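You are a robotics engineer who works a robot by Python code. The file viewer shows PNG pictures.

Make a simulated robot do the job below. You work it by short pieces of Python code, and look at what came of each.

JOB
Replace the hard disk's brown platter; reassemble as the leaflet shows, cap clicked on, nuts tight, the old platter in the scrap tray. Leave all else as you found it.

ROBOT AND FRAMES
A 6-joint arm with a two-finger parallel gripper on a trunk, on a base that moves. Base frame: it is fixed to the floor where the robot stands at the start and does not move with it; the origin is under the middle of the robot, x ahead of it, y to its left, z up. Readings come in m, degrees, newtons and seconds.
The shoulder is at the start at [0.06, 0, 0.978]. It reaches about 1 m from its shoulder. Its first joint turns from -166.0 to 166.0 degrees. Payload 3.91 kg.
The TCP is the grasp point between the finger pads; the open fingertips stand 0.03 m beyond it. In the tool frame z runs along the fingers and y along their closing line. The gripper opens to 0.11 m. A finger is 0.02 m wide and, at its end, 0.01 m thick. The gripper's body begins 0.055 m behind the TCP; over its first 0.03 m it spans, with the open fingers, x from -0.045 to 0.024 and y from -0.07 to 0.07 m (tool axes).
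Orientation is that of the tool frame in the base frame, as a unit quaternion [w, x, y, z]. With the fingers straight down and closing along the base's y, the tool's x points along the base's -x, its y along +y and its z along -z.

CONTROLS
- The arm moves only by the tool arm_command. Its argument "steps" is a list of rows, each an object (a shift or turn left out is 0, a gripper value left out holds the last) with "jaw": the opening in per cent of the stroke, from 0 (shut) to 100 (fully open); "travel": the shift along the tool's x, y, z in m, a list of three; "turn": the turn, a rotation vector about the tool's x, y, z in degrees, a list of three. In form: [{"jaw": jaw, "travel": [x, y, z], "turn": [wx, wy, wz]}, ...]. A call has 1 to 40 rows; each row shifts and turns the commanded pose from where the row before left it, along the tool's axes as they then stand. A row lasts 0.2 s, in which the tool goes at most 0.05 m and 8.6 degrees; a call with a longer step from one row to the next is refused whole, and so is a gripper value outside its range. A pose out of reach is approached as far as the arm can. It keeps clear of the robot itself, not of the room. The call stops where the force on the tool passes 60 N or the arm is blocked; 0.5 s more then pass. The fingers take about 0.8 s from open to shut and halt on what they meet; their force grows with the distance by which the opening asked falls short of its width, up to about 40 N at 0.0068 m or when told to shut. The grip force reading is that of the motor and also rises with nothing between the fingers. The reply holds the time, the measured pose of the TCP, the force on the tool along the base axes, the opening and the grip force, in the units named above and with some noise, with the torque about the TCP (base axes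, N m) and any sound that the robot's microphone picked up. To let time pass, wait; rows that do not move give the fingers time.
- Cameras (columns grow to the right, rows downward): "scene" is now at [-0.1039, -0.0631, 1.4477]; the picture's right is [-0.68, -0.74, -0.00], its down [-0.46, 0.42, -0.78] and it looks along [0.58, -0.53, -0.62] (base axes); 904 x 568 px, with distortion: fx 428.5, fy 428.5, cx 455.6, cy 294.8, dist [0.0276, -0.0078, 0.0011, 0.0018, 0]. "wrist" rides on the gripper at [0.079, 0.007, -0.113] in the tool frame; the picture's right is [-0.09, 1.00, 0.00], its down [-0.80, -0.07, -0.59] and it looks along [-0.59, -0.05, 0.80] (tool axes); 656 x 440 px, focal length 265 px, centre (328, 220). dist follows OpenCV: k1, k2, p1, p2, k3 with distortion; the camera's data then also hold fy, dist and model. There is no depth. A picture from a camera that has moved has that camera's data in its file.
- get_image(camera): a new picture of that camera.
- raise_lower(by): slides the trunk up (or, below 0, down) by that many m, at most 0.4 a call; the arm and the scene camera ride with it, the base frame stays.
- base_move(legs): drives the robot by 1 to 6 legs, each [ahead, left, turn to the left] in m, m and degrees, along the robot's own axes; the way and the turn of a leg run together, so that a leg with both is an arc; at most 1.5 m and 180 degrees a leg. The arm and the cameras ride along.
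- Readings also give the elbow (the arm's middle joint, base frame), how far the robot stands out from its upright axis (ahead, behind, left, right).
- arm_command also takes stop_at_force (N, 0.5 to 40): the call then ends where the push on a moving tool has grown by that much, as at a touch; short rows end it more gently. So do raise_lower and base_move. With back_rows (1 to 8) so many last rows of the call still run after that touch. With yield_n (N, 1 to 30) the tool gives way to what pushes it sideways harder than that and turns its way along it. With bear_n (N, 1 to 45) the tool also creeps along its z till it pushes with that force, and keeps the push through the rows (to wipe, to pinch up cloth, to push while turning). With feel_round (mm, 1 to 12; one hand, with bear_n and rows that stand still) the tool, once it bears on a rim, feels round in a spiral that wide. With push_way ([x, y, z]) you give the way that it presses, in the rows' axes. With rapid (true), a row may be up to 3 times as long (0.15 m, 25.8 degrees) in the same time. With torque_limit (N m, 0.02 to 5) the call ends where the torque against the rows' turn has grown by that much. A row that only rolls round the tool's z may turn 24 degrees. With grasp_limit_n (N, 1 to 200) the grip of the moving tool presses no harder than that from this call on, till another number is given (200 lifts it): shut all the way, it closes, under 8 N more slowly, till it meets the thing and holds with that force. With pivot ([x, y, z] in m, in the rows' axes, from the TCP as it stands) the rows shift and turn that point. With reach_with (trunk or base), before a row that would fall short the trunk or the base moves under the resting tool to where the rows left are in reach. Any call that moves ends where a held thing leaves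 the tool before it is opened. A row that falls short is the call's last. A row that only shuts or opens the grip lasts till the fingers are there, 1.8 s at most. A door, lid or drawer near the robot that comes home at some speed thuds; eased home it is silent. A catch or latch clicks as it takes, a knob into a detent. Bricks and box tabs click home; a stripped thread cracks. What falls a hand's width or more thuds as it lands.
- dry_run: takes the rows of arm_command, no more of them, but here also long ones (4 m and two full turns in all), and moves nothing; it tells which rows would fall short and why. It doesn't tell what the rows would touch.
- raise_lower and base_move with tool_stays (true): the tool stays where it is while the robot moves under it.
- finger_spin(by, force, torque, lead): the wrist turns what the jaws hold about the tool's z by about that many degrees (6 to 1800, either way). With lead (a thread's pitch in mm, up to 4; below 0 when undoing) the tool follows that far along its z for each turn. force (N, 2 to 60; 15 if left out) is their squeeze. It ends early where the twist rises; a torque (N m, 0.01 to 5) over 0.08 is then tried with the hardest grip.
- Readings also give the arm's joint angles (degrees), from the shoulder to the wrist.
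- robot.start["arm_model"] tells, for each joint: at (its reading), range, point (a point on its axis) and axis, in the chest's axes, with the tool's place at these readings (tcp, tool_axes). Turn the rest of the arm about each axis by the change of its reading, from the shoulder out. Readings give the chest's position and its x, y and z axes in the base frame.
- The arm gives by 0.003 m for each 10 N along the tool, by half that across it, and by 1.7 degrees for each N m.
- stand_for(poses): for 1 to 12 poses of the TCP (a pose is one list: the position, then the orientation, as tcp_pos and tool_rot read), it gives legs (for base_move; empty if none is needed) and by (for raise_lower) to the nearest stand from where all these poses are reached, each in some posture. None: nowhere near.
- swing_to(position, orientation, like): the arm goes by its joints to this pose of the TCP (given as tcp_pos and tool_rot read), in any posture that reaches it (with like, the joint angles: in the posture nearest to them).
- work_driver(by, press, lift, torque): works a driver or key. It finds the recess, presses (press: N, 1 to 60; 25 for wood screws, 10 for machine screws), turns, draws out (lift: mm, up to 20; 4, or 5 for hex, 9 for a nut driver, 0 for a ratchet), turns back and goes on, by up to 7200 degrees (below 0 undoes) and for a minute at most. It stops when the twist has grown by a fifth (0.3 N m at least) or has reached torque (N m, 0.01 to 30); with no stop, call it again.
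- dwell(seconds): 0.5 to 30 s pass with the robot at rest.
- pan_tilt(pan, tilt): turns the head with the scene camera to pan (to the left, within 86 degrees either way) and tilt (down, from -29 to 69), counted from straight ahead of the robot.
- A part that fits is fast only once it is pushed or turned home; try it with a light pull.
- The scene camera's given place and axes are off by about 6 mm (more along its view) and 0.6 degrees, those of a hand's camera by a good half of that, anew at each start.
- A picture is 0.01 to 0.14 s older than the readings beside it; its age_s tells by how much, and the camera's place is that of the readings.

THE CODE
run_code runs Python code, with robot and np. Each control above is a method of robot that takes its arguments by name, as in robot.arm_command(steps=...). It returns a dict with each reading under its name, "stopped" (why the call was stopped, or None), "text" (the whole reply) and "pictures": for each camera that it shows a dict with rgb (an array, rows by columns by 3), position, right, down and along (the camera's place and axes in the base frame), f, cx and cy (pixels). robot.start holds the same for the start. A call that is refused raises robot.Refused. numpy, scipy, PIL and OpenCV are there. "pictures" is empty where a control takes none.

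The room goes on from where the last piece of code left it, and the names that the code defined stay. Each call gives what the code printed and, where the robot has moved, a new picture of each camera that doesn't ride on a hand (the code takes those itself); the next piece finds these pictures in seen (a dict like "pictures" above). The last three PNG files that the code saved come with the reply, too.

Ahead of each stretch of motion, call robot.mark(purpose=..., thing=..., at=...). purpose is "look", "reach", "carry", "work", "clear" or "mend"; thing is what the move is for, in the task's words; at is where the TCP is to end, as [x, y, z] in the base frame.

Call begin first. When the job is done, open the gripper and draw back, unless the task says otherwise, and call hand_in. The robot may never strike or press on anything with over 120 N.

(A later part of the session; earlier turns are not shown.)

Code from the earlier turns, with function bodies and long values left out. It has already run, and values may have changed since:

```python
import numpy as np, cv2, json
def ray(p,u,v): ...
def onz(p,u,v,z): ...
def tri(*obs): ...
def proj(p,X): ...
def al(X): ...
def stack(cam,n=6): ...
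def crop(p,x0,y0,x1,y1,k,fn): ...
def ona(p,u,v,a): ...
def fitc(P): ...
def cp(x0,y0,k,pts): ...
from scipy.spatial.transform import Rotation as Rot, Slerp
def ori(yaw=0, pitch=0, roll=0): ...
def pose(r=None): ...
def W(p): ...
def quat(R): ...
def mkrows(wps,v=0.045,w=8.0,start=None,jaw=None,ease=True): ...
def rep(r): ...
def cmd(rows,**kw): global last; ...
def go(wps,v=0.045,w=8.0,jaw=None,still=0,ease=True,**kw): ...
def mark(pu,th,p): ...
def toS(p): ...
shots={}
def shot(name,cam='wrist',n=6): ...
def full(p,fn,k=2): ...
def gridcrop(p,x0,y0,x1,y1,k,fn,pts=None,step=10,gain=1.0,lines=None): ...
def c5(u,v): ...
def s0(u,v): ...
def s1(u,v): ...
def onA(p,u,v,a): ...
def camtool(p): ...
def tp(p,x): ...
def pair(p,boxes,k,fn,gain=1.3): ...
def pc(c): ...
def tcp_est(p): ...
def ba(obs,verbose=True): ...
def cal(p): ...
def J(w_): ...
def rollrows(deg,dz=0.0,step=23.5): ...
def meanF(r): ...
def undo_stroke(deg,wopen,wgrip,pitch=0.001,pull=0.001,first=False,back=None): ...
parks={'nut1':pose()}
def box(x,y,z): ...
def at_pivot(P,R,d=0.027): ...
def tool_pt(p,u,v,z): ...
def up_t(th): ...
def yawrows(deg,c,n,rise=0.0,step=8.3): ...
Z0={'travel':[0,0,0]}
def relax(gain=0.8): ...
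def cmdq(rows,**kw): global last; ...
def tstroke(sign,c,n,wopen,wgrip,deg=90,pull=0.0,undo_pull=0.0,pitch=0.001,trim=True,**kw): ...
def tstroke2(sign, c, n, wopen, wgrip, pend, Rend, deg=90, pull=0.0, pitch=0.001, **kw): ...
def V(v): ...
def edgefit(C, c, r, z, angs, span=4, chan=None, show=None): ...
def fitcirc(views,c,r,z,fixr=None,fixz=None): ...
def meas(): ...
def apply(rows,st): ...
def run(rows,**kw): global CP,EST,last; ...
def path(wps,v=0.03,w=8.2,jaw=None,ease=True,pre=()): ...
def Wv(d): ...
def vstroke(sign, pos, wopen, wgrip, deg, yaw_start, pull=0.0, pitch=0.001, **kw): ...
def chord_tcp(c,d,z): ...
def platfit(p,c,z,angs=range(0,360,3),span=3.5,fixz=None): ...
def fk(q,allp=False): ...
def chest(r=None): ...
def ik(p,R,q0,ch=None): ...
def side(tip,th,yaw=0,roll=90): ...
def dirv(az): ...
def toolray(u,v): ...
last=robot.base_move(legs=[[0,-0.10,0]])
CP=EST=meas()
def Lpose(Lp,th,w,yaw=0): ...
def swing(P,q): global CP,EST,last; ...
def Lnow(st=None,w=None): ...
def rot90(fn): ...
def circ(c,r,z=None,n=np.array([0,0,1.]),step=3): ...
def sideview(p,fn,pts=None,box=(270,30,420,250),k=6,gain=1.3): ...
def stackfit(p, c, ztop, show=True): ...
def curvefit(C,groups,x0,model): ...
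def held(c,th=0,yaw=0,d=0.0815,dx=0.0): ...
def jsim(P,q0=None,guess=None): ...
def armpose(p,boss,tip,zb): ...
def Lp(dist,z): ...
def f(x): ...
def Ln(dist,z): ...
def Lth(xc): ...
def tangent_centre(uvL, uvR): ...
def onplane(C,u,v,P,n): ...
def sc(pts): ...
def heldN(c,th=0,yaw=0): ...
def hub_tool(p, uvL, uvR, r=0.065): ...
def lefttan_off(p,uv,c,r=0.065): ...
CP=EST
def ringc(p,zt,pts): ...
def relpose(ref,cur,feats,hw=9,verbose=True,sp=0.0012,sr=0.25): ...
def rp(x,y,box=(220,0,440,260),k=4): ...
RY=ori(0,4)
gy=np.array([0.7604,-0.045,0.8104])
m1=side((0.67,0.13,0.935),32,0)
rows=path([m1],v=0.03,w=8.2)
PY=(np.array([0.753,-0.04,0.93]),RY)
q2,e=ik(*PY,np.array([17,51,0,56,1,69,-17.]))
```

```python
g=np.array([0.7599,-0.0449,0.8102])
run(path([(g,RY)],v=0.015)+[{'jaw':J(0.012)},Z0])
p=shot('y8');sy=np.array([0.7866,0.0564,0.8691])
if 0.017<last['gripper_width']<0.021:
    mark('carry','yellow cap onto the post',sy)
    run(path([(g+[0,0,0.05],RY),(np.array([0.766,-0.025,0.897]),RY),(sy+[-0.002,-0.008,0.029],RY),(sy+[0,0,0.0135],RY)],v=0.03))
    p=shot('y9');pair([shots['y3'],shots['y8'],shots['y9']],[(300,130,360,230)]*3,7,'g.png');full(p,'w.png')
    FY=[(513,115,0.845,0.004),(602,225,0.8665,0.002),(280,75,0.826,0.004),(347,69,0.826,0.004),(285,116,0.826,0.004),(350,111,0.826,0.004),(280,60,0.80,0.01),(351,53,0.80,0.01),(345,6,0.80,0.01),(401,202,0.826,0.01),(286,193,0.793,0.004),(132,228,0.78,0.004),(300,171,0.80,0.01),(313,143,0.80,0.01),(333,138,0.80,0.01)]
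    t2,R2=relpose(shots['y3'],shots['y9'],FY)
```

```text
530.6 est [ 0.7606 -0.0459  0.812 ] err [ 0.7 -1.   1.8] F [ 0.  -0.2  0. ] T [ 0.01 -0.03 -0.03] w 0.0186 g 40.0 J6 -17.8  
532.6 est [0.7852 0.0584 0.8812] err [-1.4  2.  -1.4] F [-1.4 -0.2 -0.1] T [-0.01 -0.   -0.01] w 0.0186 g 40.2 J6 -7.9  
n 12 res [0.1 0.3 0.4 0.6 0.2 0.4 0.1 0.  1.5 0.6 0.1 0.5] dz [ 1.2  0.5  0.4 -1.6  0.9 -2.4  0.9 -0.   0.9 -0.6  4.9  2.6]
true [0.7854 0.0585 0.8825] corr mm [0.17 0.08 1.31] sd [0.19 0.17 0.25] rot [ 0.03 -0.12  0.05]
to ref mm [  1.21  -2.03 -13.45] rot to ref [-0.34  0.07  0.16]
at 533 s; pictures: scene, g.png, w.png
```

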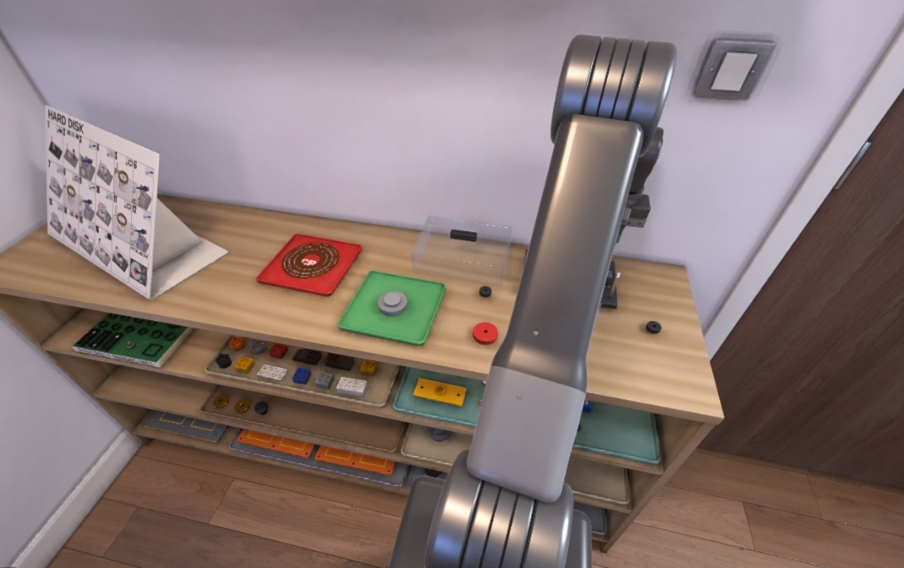

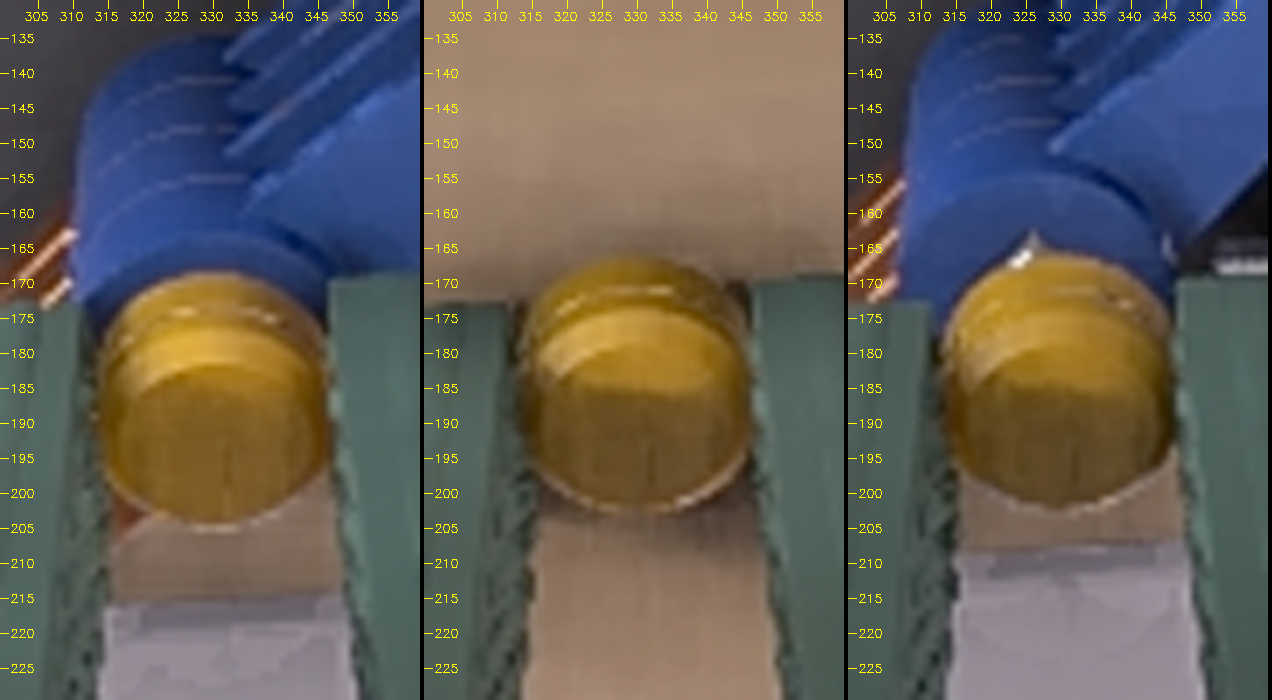

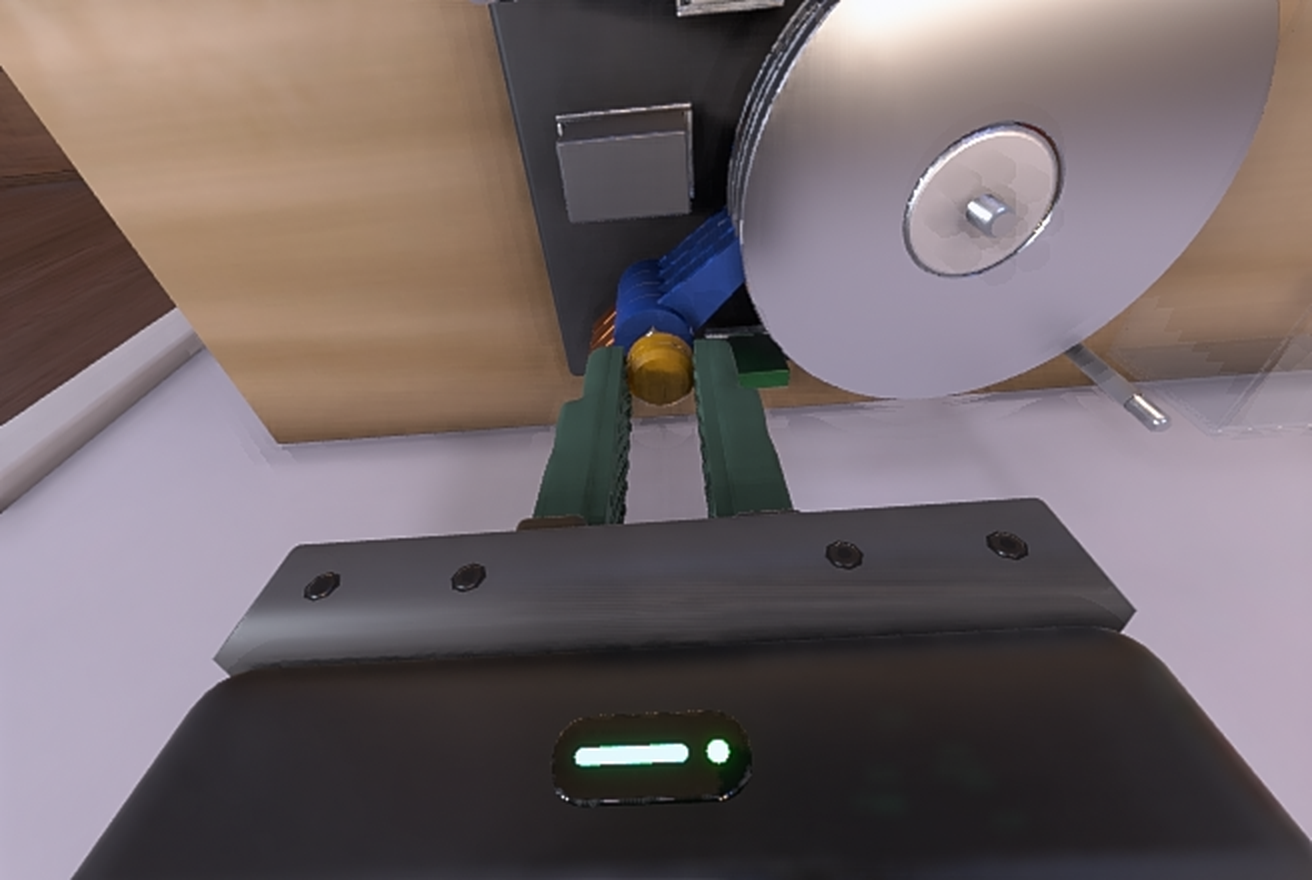

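```python
rows=[Wv((0.0019,-0.002,-0.002)),Wv((0,0,-0.002))]+[Wv((0,0,-0.0012))]*8
run(rows,stop_at_force=4,yield_n=1.5)
p=shot('y10');pair([shots['y3'],shots['y10']],[(300,130,360,230)]*2,8,'g.png')
t2,R2=relpose(shots['y3'],shots['y10'],FY)
```

```text
535.4 est [0.7884 0.0567 0.8696] err [0.2 1.9 0.9] F [ 0.9 -1.5  0.5] T [-0.05 -0.02 -0.03] w 0.0186 g 40.5 J6 -8.0 stopped in row 10: the force on the tool changed by as much as was asked; the commanded pose now lies on the row's line, as far along as the tool got ["stopped in row 10: the force on the tool changed by as much as was asked; the commanded pose now lies on the row's line, as far along as the tool got"]
n 13 res [0.2 0.5 0.3 0.2 0.2 0.4 0.3 0.3 1.1 1.7 0.5 0.3 0.1] dz [ 0.1 -0.2  0.6 -0.5  0.5 -0.1  2.6  0.6  3.  -0.6 -0.3 -1.5  1.8]
true [0.7876 0.0568 0.8709] corr mm [-0.81  0.05  1.3 ] sd [0.13 0.14 0.18] rot [-0.05  0.02  0.03]
to ref mm [-0.94 -0.35 -1.84] rot to ref [-0.23  0.08  0.16]
at 535 s; pictures: scene, g.png
```

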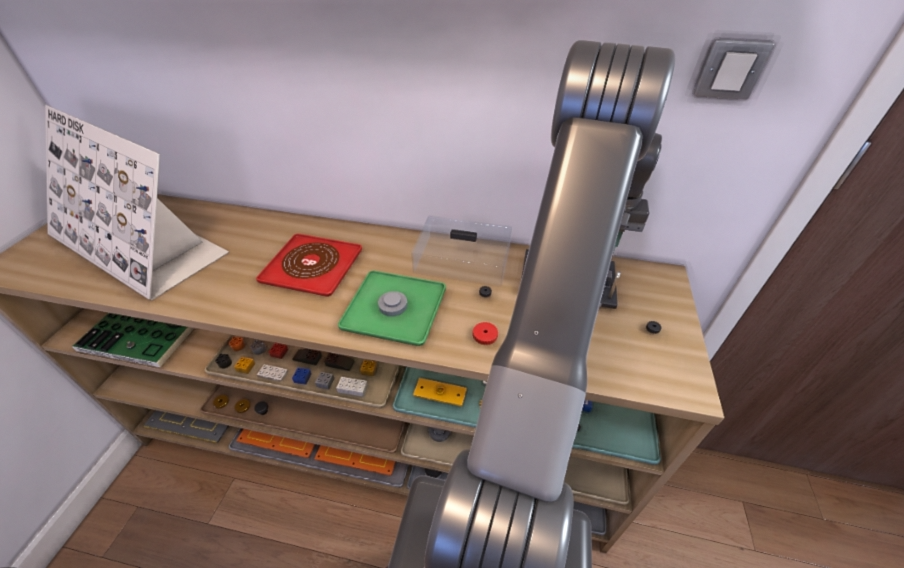

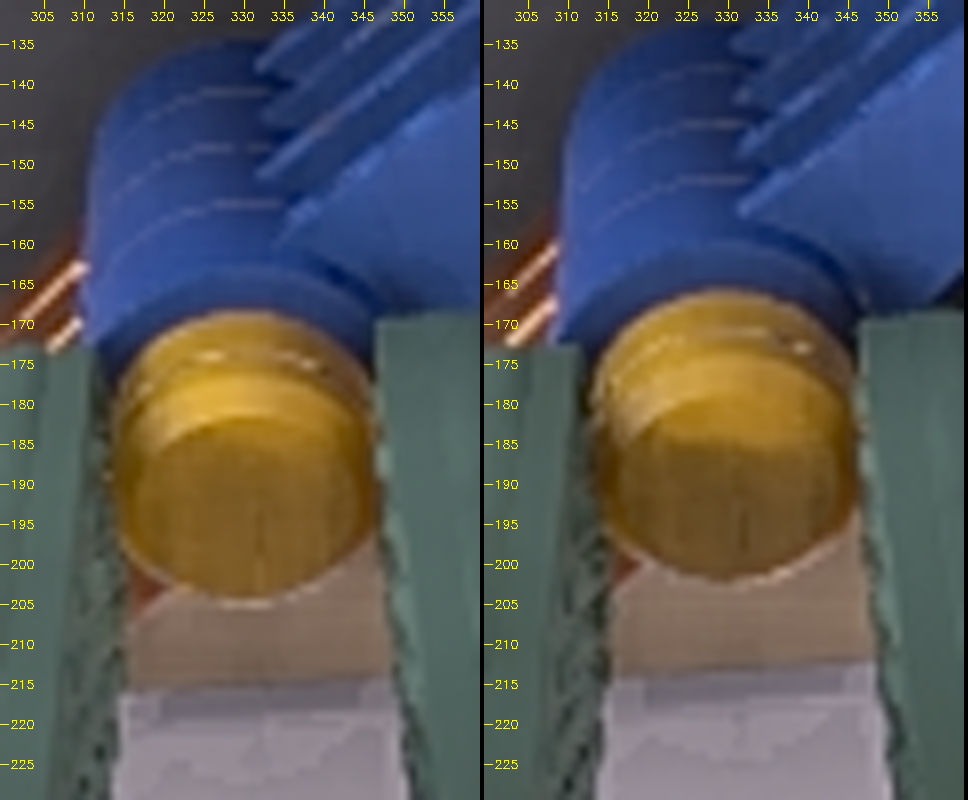

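```python
mark('work','yellow cap, press home',sy+[0.001,0,0.001])
run([Wv((0,0,-0.001))]*7+[Z0],stop_at_force=20)
print(last['text'])
p=shot('y11');pair([shots['y3'],shots['y11']],[(300,130,360,230)]*2,8,'g.png')
t2,R2=relpose(shots['y3'],shots['y11'],FY)
```

```text
537.2 est [0.7874 0.0551 0.8697] err [-0.6 -1.8  2.9] F [ 0.  -0.6 14.3] T [-0.02  0.08  0.02] w 0.0186 g 40.3 J6 -8.0  ['heard: snap']
t: 537.2
tcp_pos: [0.4303, -0.6613, 0.8694]
tool_rot: [0.031, 0.506, 0.862, -0.019]
ft_force: [-0.5, -0.3, 14.3]
ft_torque: [0.06, 0.06, 0.02]
gripper_width: 0.0186
grasp_force: 40.3
joint angles: [7.5, 55.4, 0.0, 58.0, 0.7, 62.4, -8.0]
elbow: [0.3701, -0.3383, 1.2609]
joints allow a turn about the tool's z of: [180.0, -160.0]
trunk travel left (down, up): [-0.393, 0.147]
robot x, y, heading: [0.2251, 0.0226, -61.1]
stands out: [0.738, 0.28, 0.28, 0.28]
chest position: [0.224, 0.0206, 0.9779]
chest axes: [[0.4844, -0.8749, -0.0006], [0.8749, 0.4844, 0.0002], [0.0001, -0.0006, 1.0]]
head pan, tilt: [12.0, 45.0]
heard: snap
n 13 res [0.1 0.6 0.2 0.2 0.3 0.2 0.3 0.3 1.1 1.1 0.5 0.2 0.5] dz [-0.1 -0.3  0.4 -0.5  0.5  0.3  2.5  1.5  4.8 -0.4 -0.2 -0.9 -0.9]
true [0.7878 0.0563 0.8697] corr mm [0.33 1.22 0.05] sd [0.13 0.13 0.17] rot [-0.01  0.02  0.07]
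to ref mm [-1.16  0.16 -0.64] rot to ref [-0.17  0.1   0.16]
at 537 s; pictures: scene, g.png
```

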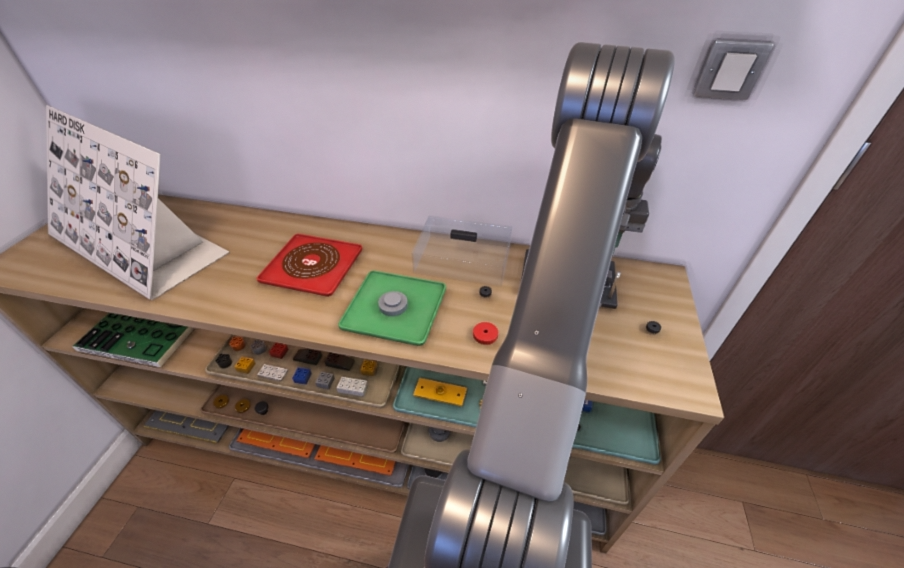

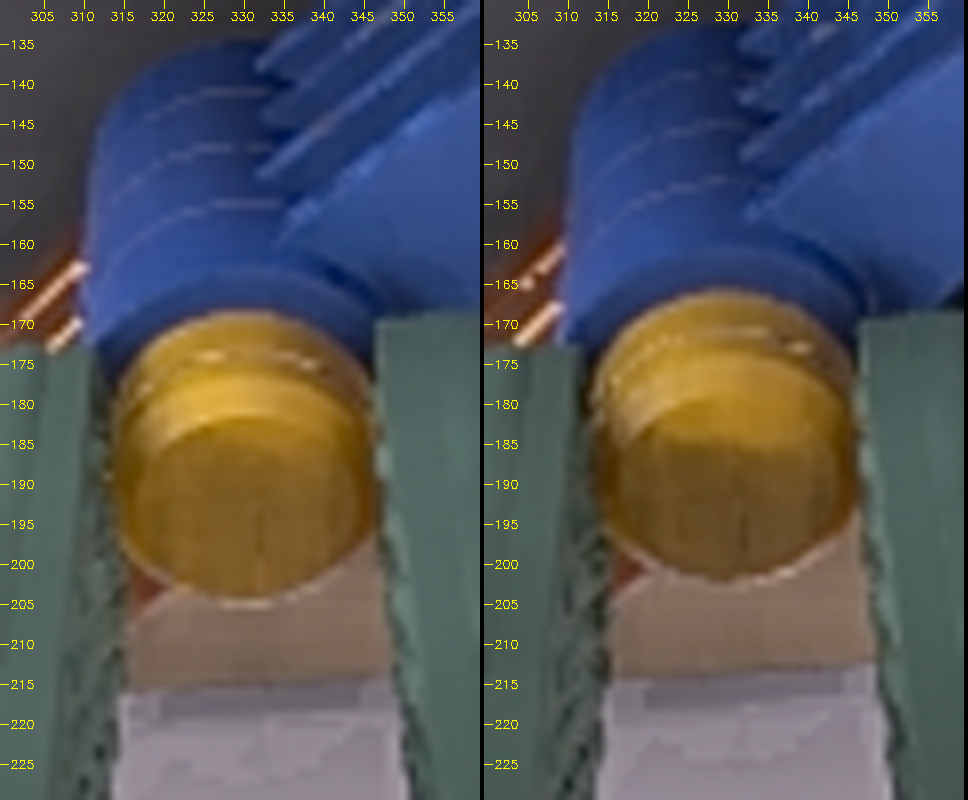

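```python
mark('work','yellow cap, light pull check',sy+[0.001,0,0.002])
run([Wv((0,0,0.0025)),Wv((0,0,0.002)),Wv((0,0,0.001)),Wv((0,0,0.0008)),Z0,Z0,Z0])
```

```text
538.7 est [0.7875 0.055  0.8697] err [-0.8 -1.1  0. ] F [ 1.8 -1.5 -0.4] T [-0.01 -0.    0.  ] w 0.0186 g 40.4 J6 -8.0
at 539 s; pictures: scene
```

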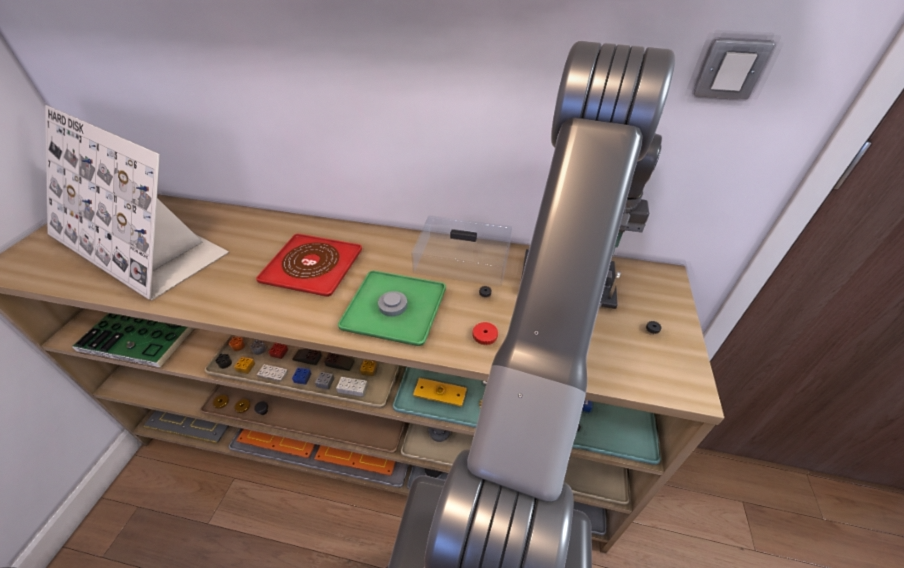

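```python
run([Wv((0,0,0.0007)),Wv((0,0,0.0005)),Z0,Z0,Z0])
p=shot('y12');t2,R2=relpose(shots['y3'],shots['y12'],FY)
```

```text
539.8 est [0.7875 0.055  0.8697] err [-0.6 -0.7 -0.4] F [ 2.2 -1.7 -2.9] T [-0.07  0.02  0.03] w 0.0186 g 40.3 J6 -8.0  
n 13 res [0.2 0.6 0.2 0.2 0.3 0.2 0.3 0.2 1.1 1.1 0.6 0.2 0.1] dz [-0.7 -0.3  0.4 -0.6  0.5  0.4  2.2  1.6  5.6 -0.4 -0.3  1.6 -0.6]
true [0.7878 0.0563 0.8698] corr mm [0.33 1.26 0.02] sd [0.13 0.14 0.16] rot [-0.07  0.02  0.08]
to ref mm [-1.22  0.16 -0.7 ] rot to ref [-0.21  0.08  0.15]
at 540 s; pictures: scene
```

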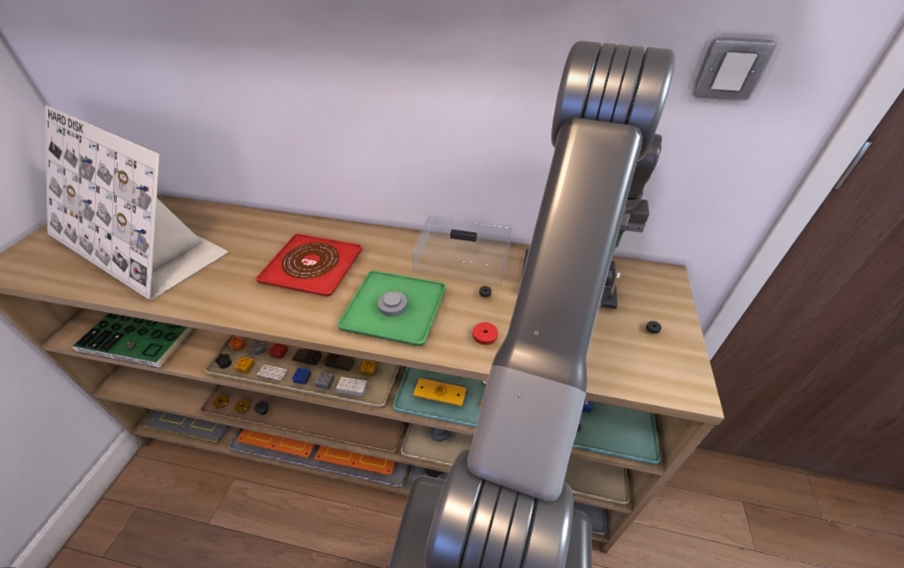

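```python
for n in ('k1','k2','k3','k4','k5','k6'):
    e_=cal(shots[n])['est'];print(n,e_[0],round(np.degrees(np.arctan2(-e_[1][1,0],-e_[1][0,0])),1),shots[n]['w'])
mark('clear','yellow cap',(0.787,0.056,0.895))
run([{'jaw':J(0.03)},Z0,Wv((0,0,0.008)),Wv((0,0,0.014))])
p=shot('y13')
gr=np.array([0.5554,0.2704,0.8109]);RR=ori(125)
mark('reach','red nut',gr)
rows=path([(np.array([0.775,0.07,0.912]),ori(8,3)),(np.array([0.66,0.18,0.912]),ori(62)),(gr+[0.01,-0.01,0.065],ori(112)),(gr+[0,0,0.028],RR)],v=0.04);rows[3]['jaw']=J(0.061)
print(len(rows));run(rows)
p=shot('k7');pair([shots['y1'],shots['y13']],[(300,130,360,230)]*2,7,'sv.png');pair([shots['k6'],shots['k7']],[(270,110,390,240)]*2,5,'g.png')
```

```text
k1 [0.7529 0.1475 0.8948] -125.0 0.0662
k2 [0.7539 0.1464 0.8697] -124.9 0.0488
k3 [0.7531 0.1472 0.8702] 124.8 0.0488
k4 [0.7537 0.1478 0.8764] 125.2 0.049
k5 [0.7537 0.1485 0.8917] 124.9 0.049
k6 [0.5554 0.2704 0.8109] 124.8 0.049
541.6 est [0.7878 0.0556 0.8932] err [ 0.2 -0.2  0.3] F [0.2 0.7 0.4] T [-0.01  0.02  0.04] w 0.0298 g 0.0 J6 -8.0  
17
546.0 est [0.5568 0.2701 0.8384] err [ 1.4 -0.3 -0.5] F [-1.  -0.4 -0.2] T [0.01 0.02 0.  ] w 0.0609 g 0.0 J6 -106.3
at 546 s; pictures: scene, sv.png, g.png
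```

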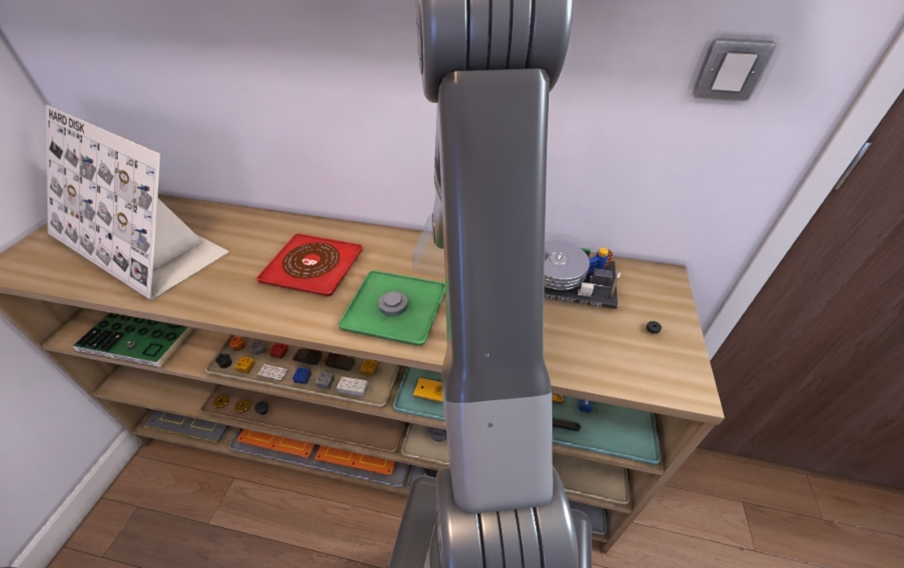

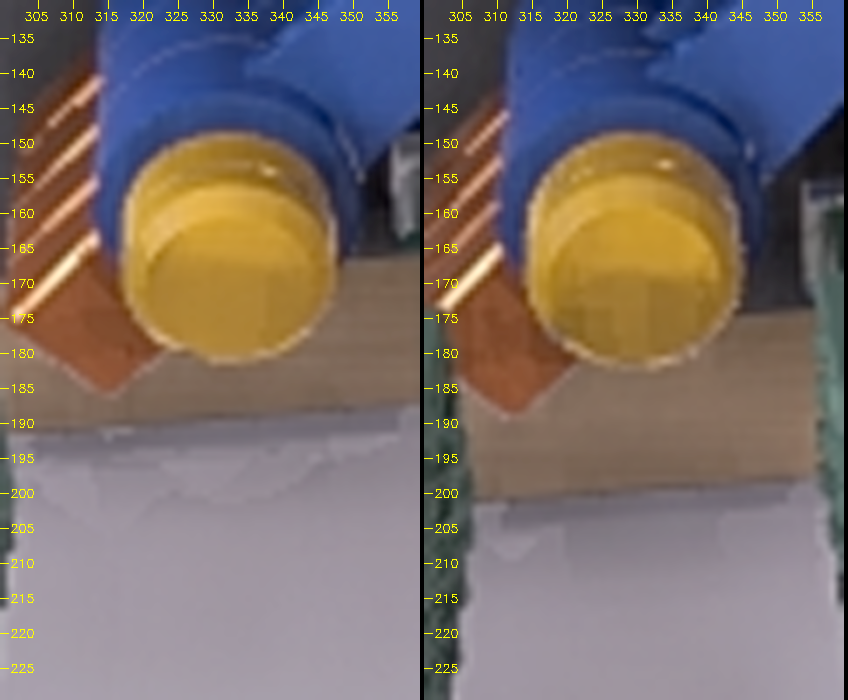

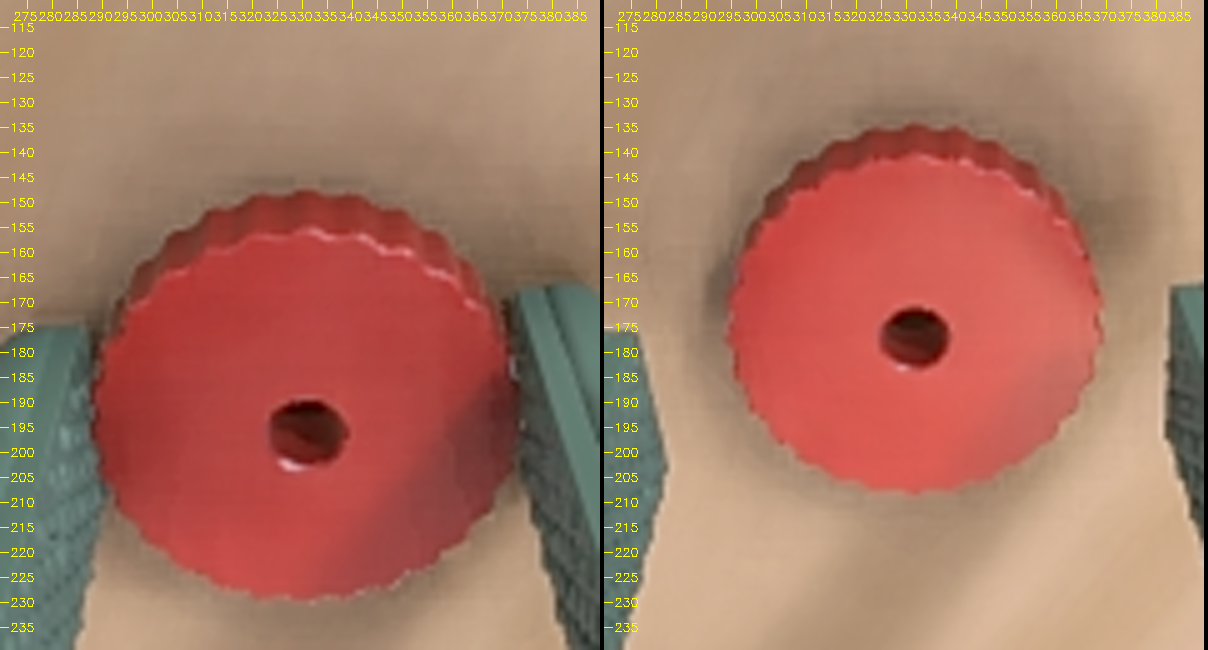

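```python
for z in (0.791,0.793):
    print(z,onz(cal(shots['k7']),331.6,177.1,z),onz(cal(shots['k6']),331.0,196.5,z),tool_pt(shots['k6'],331.0,196.5,z),tool_pt(shots['k7'],331.6,177.1,z))
print(EST[0],CP[0])
pair([shots['k1'],shots['k2'],shots['k3'],shots['k4'],shots['k5']],[(310,150,350,220)]*5,7,'g.png')
full(shots['k4'],'w.png')
```

```text
0.791 [0.5543 0.272  0.791 ] [0.5545 0.2714 0.791 ] [-0.0013  0.0003  0.0198] [-0.0032  0.0007  0.0474]
0.793 [0.5549 0.2712 0.793 ] [0.5551 0.2703 0.793 ] [-0.0001  0.0004  0.0178] [-0.0022  0.0008  0.0454]
[0.5568 0.2701 0.8384] [0.5559 0.2703 0.8387]
at 546 s; pictures: g.png, w.png
```

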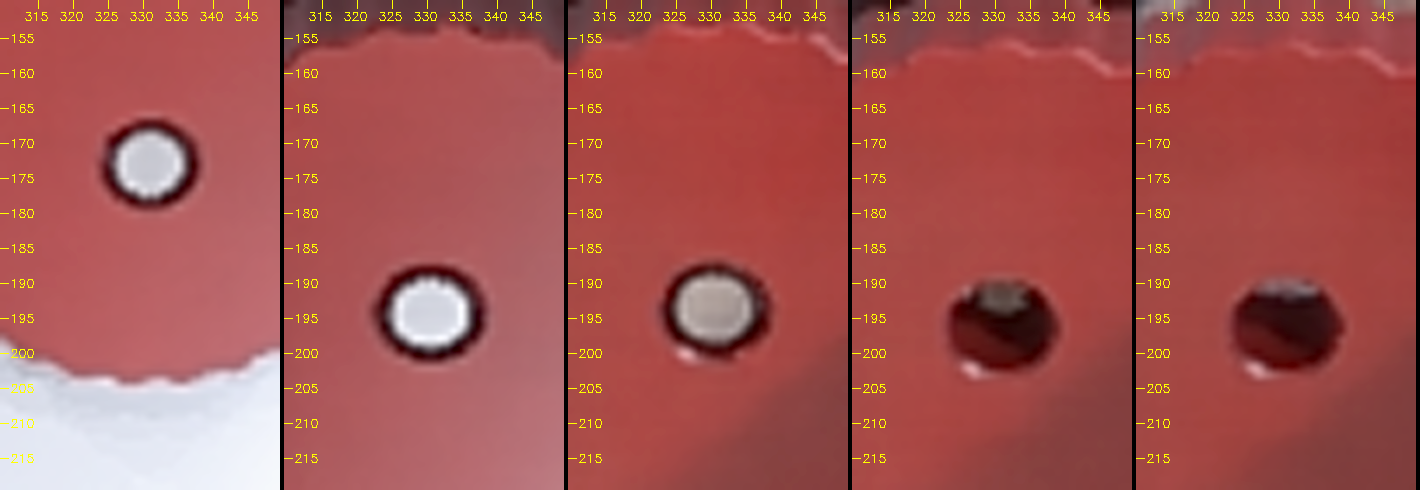

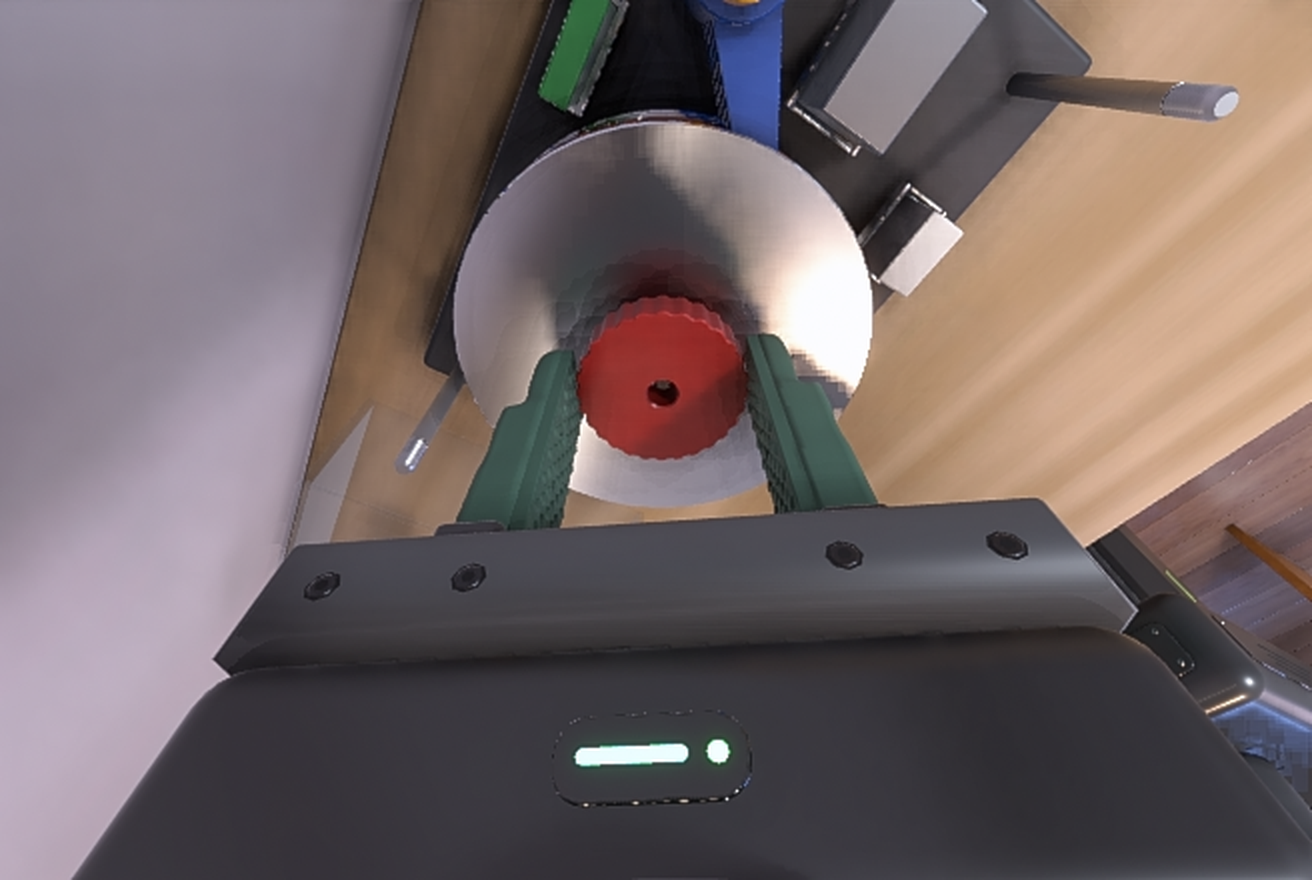

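```python
g=CP[0]+CP[1]@np.array([-0.0017,0.0004,0]);g[2]=0.8132
run(path([(g,RR)],v=0.015)+[{'jaw':J(0.0445)},Z0])
p=shot('k8');print(tool_pt(p,330.5,194,0.7925))
if 0.047<last['gripper_width']<0.051:
    mark('carry','red nut onto the spindle',(0.7537,0.148,0.874))
    run(path([(g+[0.003,-0.002,0.05],RR),(np.array([0.62,0.225,0.903]),RR),(np.array([0.745,0.153,0.903]),RR),(np.array([0.7537,0.148,0.8875]),RR)],v=0.035))
    p=shot('k9');pair([shots['k3'],shots['k8'],shots['k9']],[(310,150,350,220)]*3,10,'g.png')
    FK=[(613,50,0.8665,0.002),(204,232,0.8665,0.002),(493,6,0.826,0.004),(441,76,0.826,0.004),(396,52,0.80,0.006),(481,116,0.826,0.004),(453,147,0.826,0.004),(454,93,0.80,0.006),(545,33,0.793,0.004),(212,181,0.793,0.004),(270,47,0.825,0.01),(287,57,0.80,0.01),(505,42,0.793,0.004),(428,76,0.80,0.006)]
    t2,R2=relpose(shots['k4'],shots['k9'],FK)
    t2,R2=relpose(shots['k4'],shots['k3'],FK)
```

```text
547.7 est [0.553  0.2704 0.8126] err [-1.6 -1.1 -0.6] F [ 0.3 -0.2  0.3] T [ 0.04 -0.03  0.02] w 0.0487 g 23.4 J6 -106.6  
[0.0002 0.0001 0.0201]
550.8 est [0.7527 0.148  0.8881] err [-1.   0.   0.6] F [ 0.3 -0.2 -0.9] T [-0.02 -0.01  0.03] w 0.0486 g 23.6 J6 -124.2  
n 14 res [0.2 0.2 1.3 0.3 0.3 0.4 0.3 0.1 0.3 0.1 0.1 0.4 0.2 0.1] dz [ 0.9  0.8 -3.1 -1.   2.6 -3.7 -2.7 -0.4  0.6 -0.2 -1.2  2.6  1.2  0.6]
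true [0.7527 0.1483 0.8877] corr mm [ 0.09  0.32 -0.31] sd [0.16 0.15 0.17] rot [0.09 0.04 0.25]
to ref mm [  0.92  -0.54 -11.31] rot to ref [-0.19 -0.04  0.11]
n 14 res [0.1 0.1 4.7 0.2 0.2 0.3 0.1 0.2 0.3 0.1 0.2 0.1 0.  0.2] dz [ 0.7  0.2 -5.   0.4  0.2 -0.9  0.4 -1.1  1.1  0.   0.  -1.2  0.2 -0.3]
true [0.7527 0.1484 0.87  ] corr mm [-0.49  1.16 -0.25] sd [0.12 0.11 0.13] rot [0.06 0.05 0.39]
to ref mm [ 1.02 -0.59  6.45] rot to ref [-0.13 -0.02 -0.01]
at 551 s; pictures: scene, g.png
```

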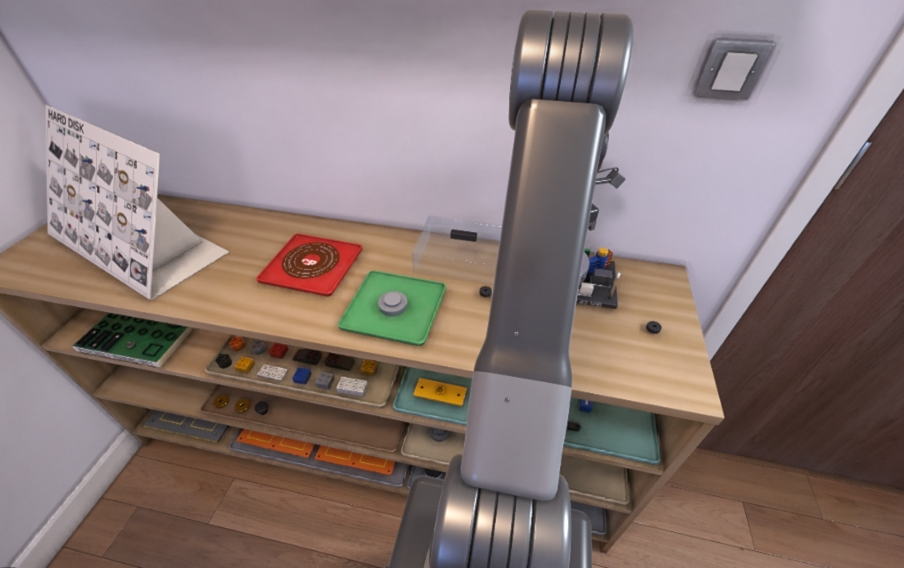

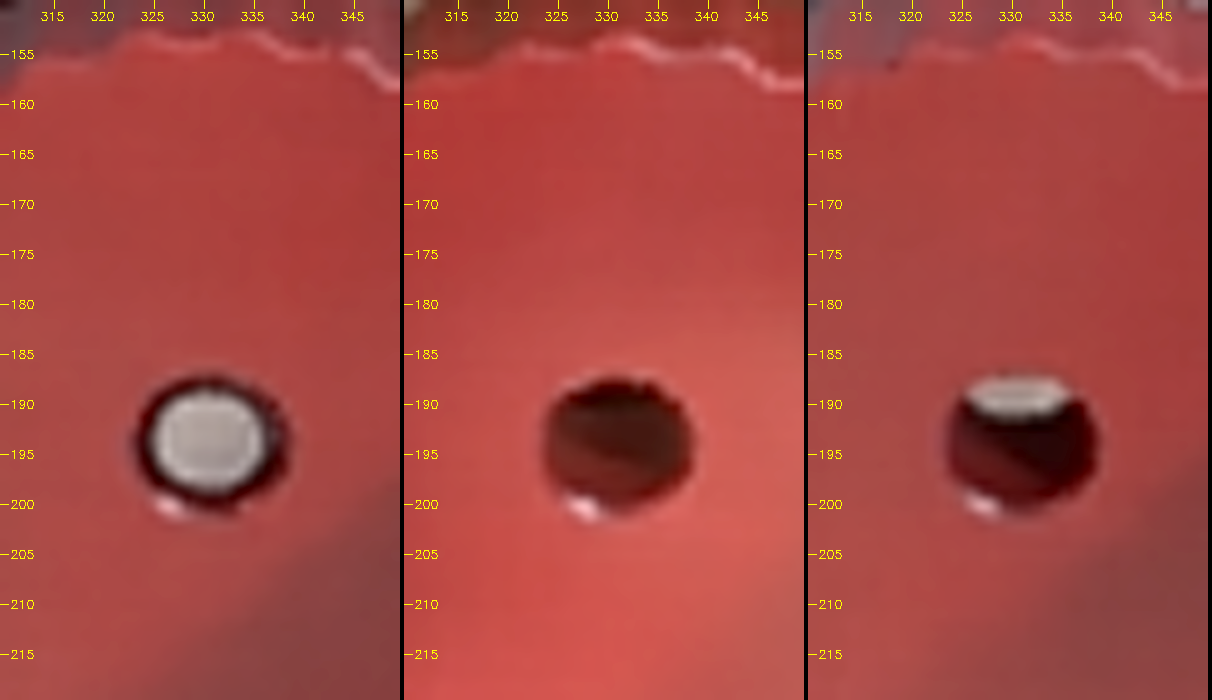

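```python
rows=[Wv((0,0,-0.003))]*2+[Wv((0,0,-0.0015))]*8
run(rows,stop_at_force=3,yield_n=1.5)
p=shot('k10');pair([shots['k3'],shots['k10']],[(310,150,350,220)]*2,10,'g.png')
t2,R2=relpose(shots['k3'],shots['k10'],[(u+(u-330)*0.045,v+(v-190)*0.045,z,s) for u,v,z,s in FK if v>12 and u<600])
```

```text
552.0 est [0.7527 0.1467 0.883 ] err [-0.6 -1.3 13.3] F [ 0.5  0.7 -0.1] T [-0.01 -0.04  0.04] w 0.0486 g 23.9 J6 -124.3 stopped in row 4: the force on the tool changed by as much as was asked; the commanded pose now lies on the row's line, as far along as the tool got ["stopped in row 4: the force on the tool changed by as much as was asked; the commanded pose now lies on the row's line, as far along as the tool got"]
n 11 res [0.  0.1 0.4 0.1 0.2 0.1 0.1 0.  0.3 0.2 0.3] dz [ 0.1  0.1 -3.3 -1.1  0.4 -0.1  0.8  1.2 -2.6  1.4  1.5]
true [0.7532 0.1466 0.8829] corr mm [ 0.54 -0.12 -0.11] sd [0.17 0.17 0.2 ] rot [ 0.01  0.01 -0.09]
to ref mm [ -0.1    0.6  -12.67] rot to ref [-0.04 -0.08  0.08]
at 552 s; pictures: scene, g.png
```

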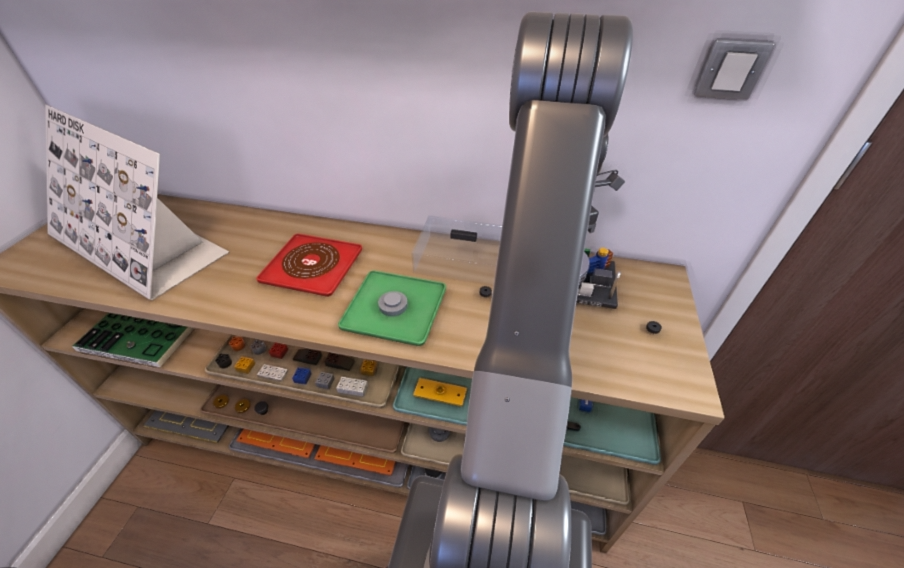

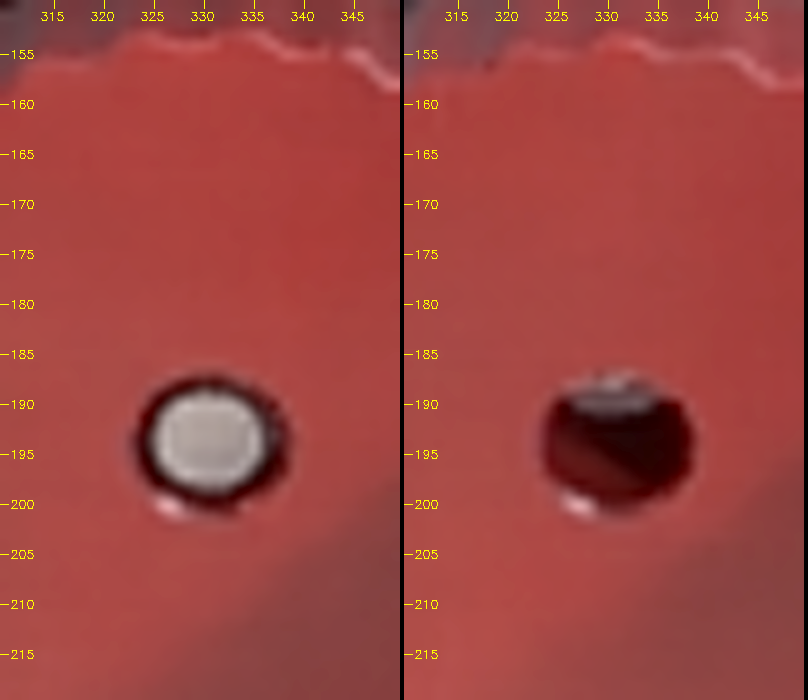

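```python
run([Z0]*5,bear_n=4,feel_round=2)
p=shot('k11');pair([shots['k3'],shots['k11']],[(310,150,350,220)]*2,10,'g.png')
FK3=[(u+(u-330)*0.045,v+(v-190)*0.045,z,s) for u,v,z,s in FK if v>12 and u<600]
t2,R2=relpose(shots['k3'],shots['k11'],FK3)
```

```text
554.6 est [0.7521 0.1468 0.8756] err [-0.7  0.  -8. ] F [ 1.1 -0.   1.9] T [-0.01 -0.   -0.02] w 0.0486 g 23.4 J6 -124.3 stopped in row 5: it sank and bears again, or is held from two sides; the commanded pose is now the measured one ['the tool went since the first touch: [0.0, -0.0004, -0.0056]', 'stopped in row 5: it sank and bears again, or is held from two sides; the commanded pose is now the measured one']
n 11 res [0.1 0.1 0.3 0.1 0.2 0.1 0.1 0.  0.2 0.1 0.2] dz [ 0.2  0.6 -1.6 -0.2 -1.8  0.1  0.2  0.4 -1.7  0.9  1.4]
true [0.7538 0.1463 0.8768] corr mm [ 1.68 -0.46  1.21] sd [0.15 0.15 0.17] rot [-0.01 -0.   -0.23]
to ref mm [-0.68  0.93 -6.58] rot to ref [-0.08 -0.08  0.2 ]
at 555 s; pictures: scene, g.png
```

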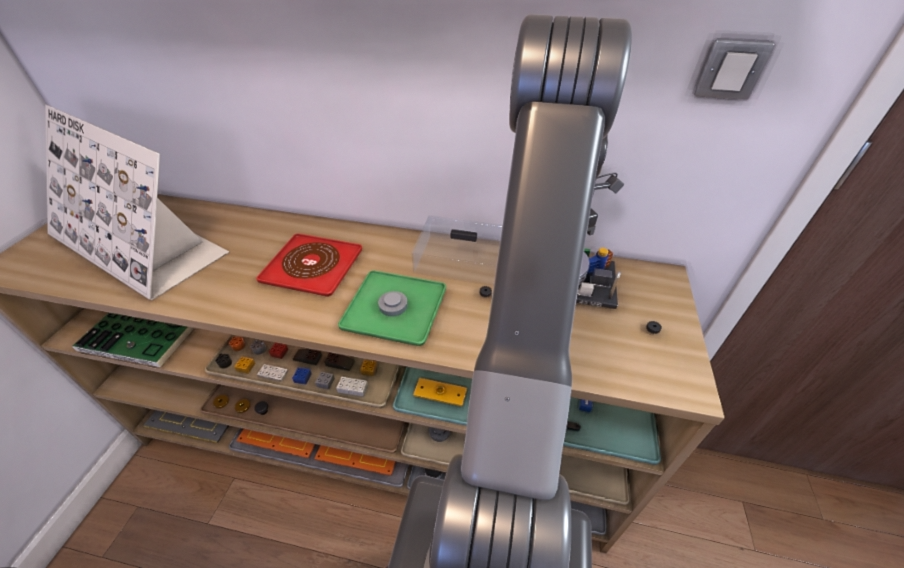

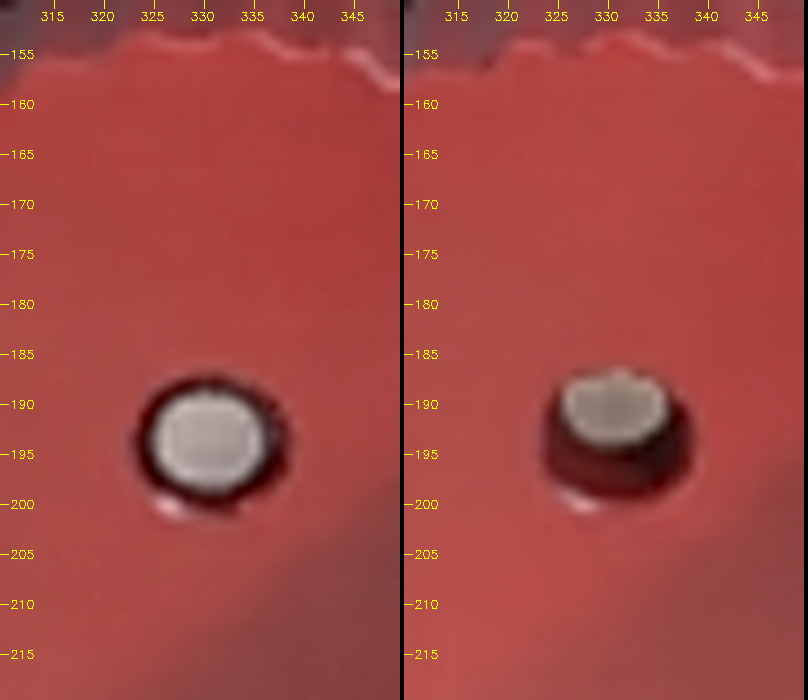

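```python
mark('work','red nut, screw on',(0.7535,0.1472,0.869))
run(rollrows(250,0,step=18)+[Z0]*3,bear_n=3,torque_limit=0.25)
print(last['text'])
p=shot('k12');pair([shots['k2'],shots['k12']],[(310,150,350,220)]*2,10,'g.png')
```

```text
558.2 est [0.7539 0.1475 0.8756] err [ 1.9  0.3 -0. ] F [-0.4  3.   2. ] T [-0.05 -0.05  0.07] w 0.0486 g 23.5 J6 125.7  
t: 558.2
tcp_pos: [0.4955, -0.5857, 0.8758]
tool_rot: [0.0, 0.999, -0.053, 0.003]
ft_force: [2.6, 1.7, 1.8]
mean force: [2.39, 1.84, 1.97]
ft_torque: [-0.07, 0.02, 0.07]
gripper_width: 0.0486
grasp_force: 23.5
joint angles: [-0.8, 50.6, 0.0, 66.2, 0.3, 62.9, 125.7]
elbow: [0.4038, -0.294, 1.2892]
joints allow a turn about the tool's z of: [40.0, -290.0]
trunk travel left (down, up): [-0.393, 0.147]
robot x, y, heading: [0.2251, 0.0226, -61.1]
stands out: [0.737, 0.28, 0.28, 0.28]
chest position: [0.2239, 0.0197, 0.9771]
chest axes: [[0.4844, -0.8748, -0.0015], [0.8748, 0.4844, -0.0003], [0.001, -0.0012, 1.0]]
head pan, tilt: [12.0, 45.0]
at 558 s; pictures: scene, g.png
```

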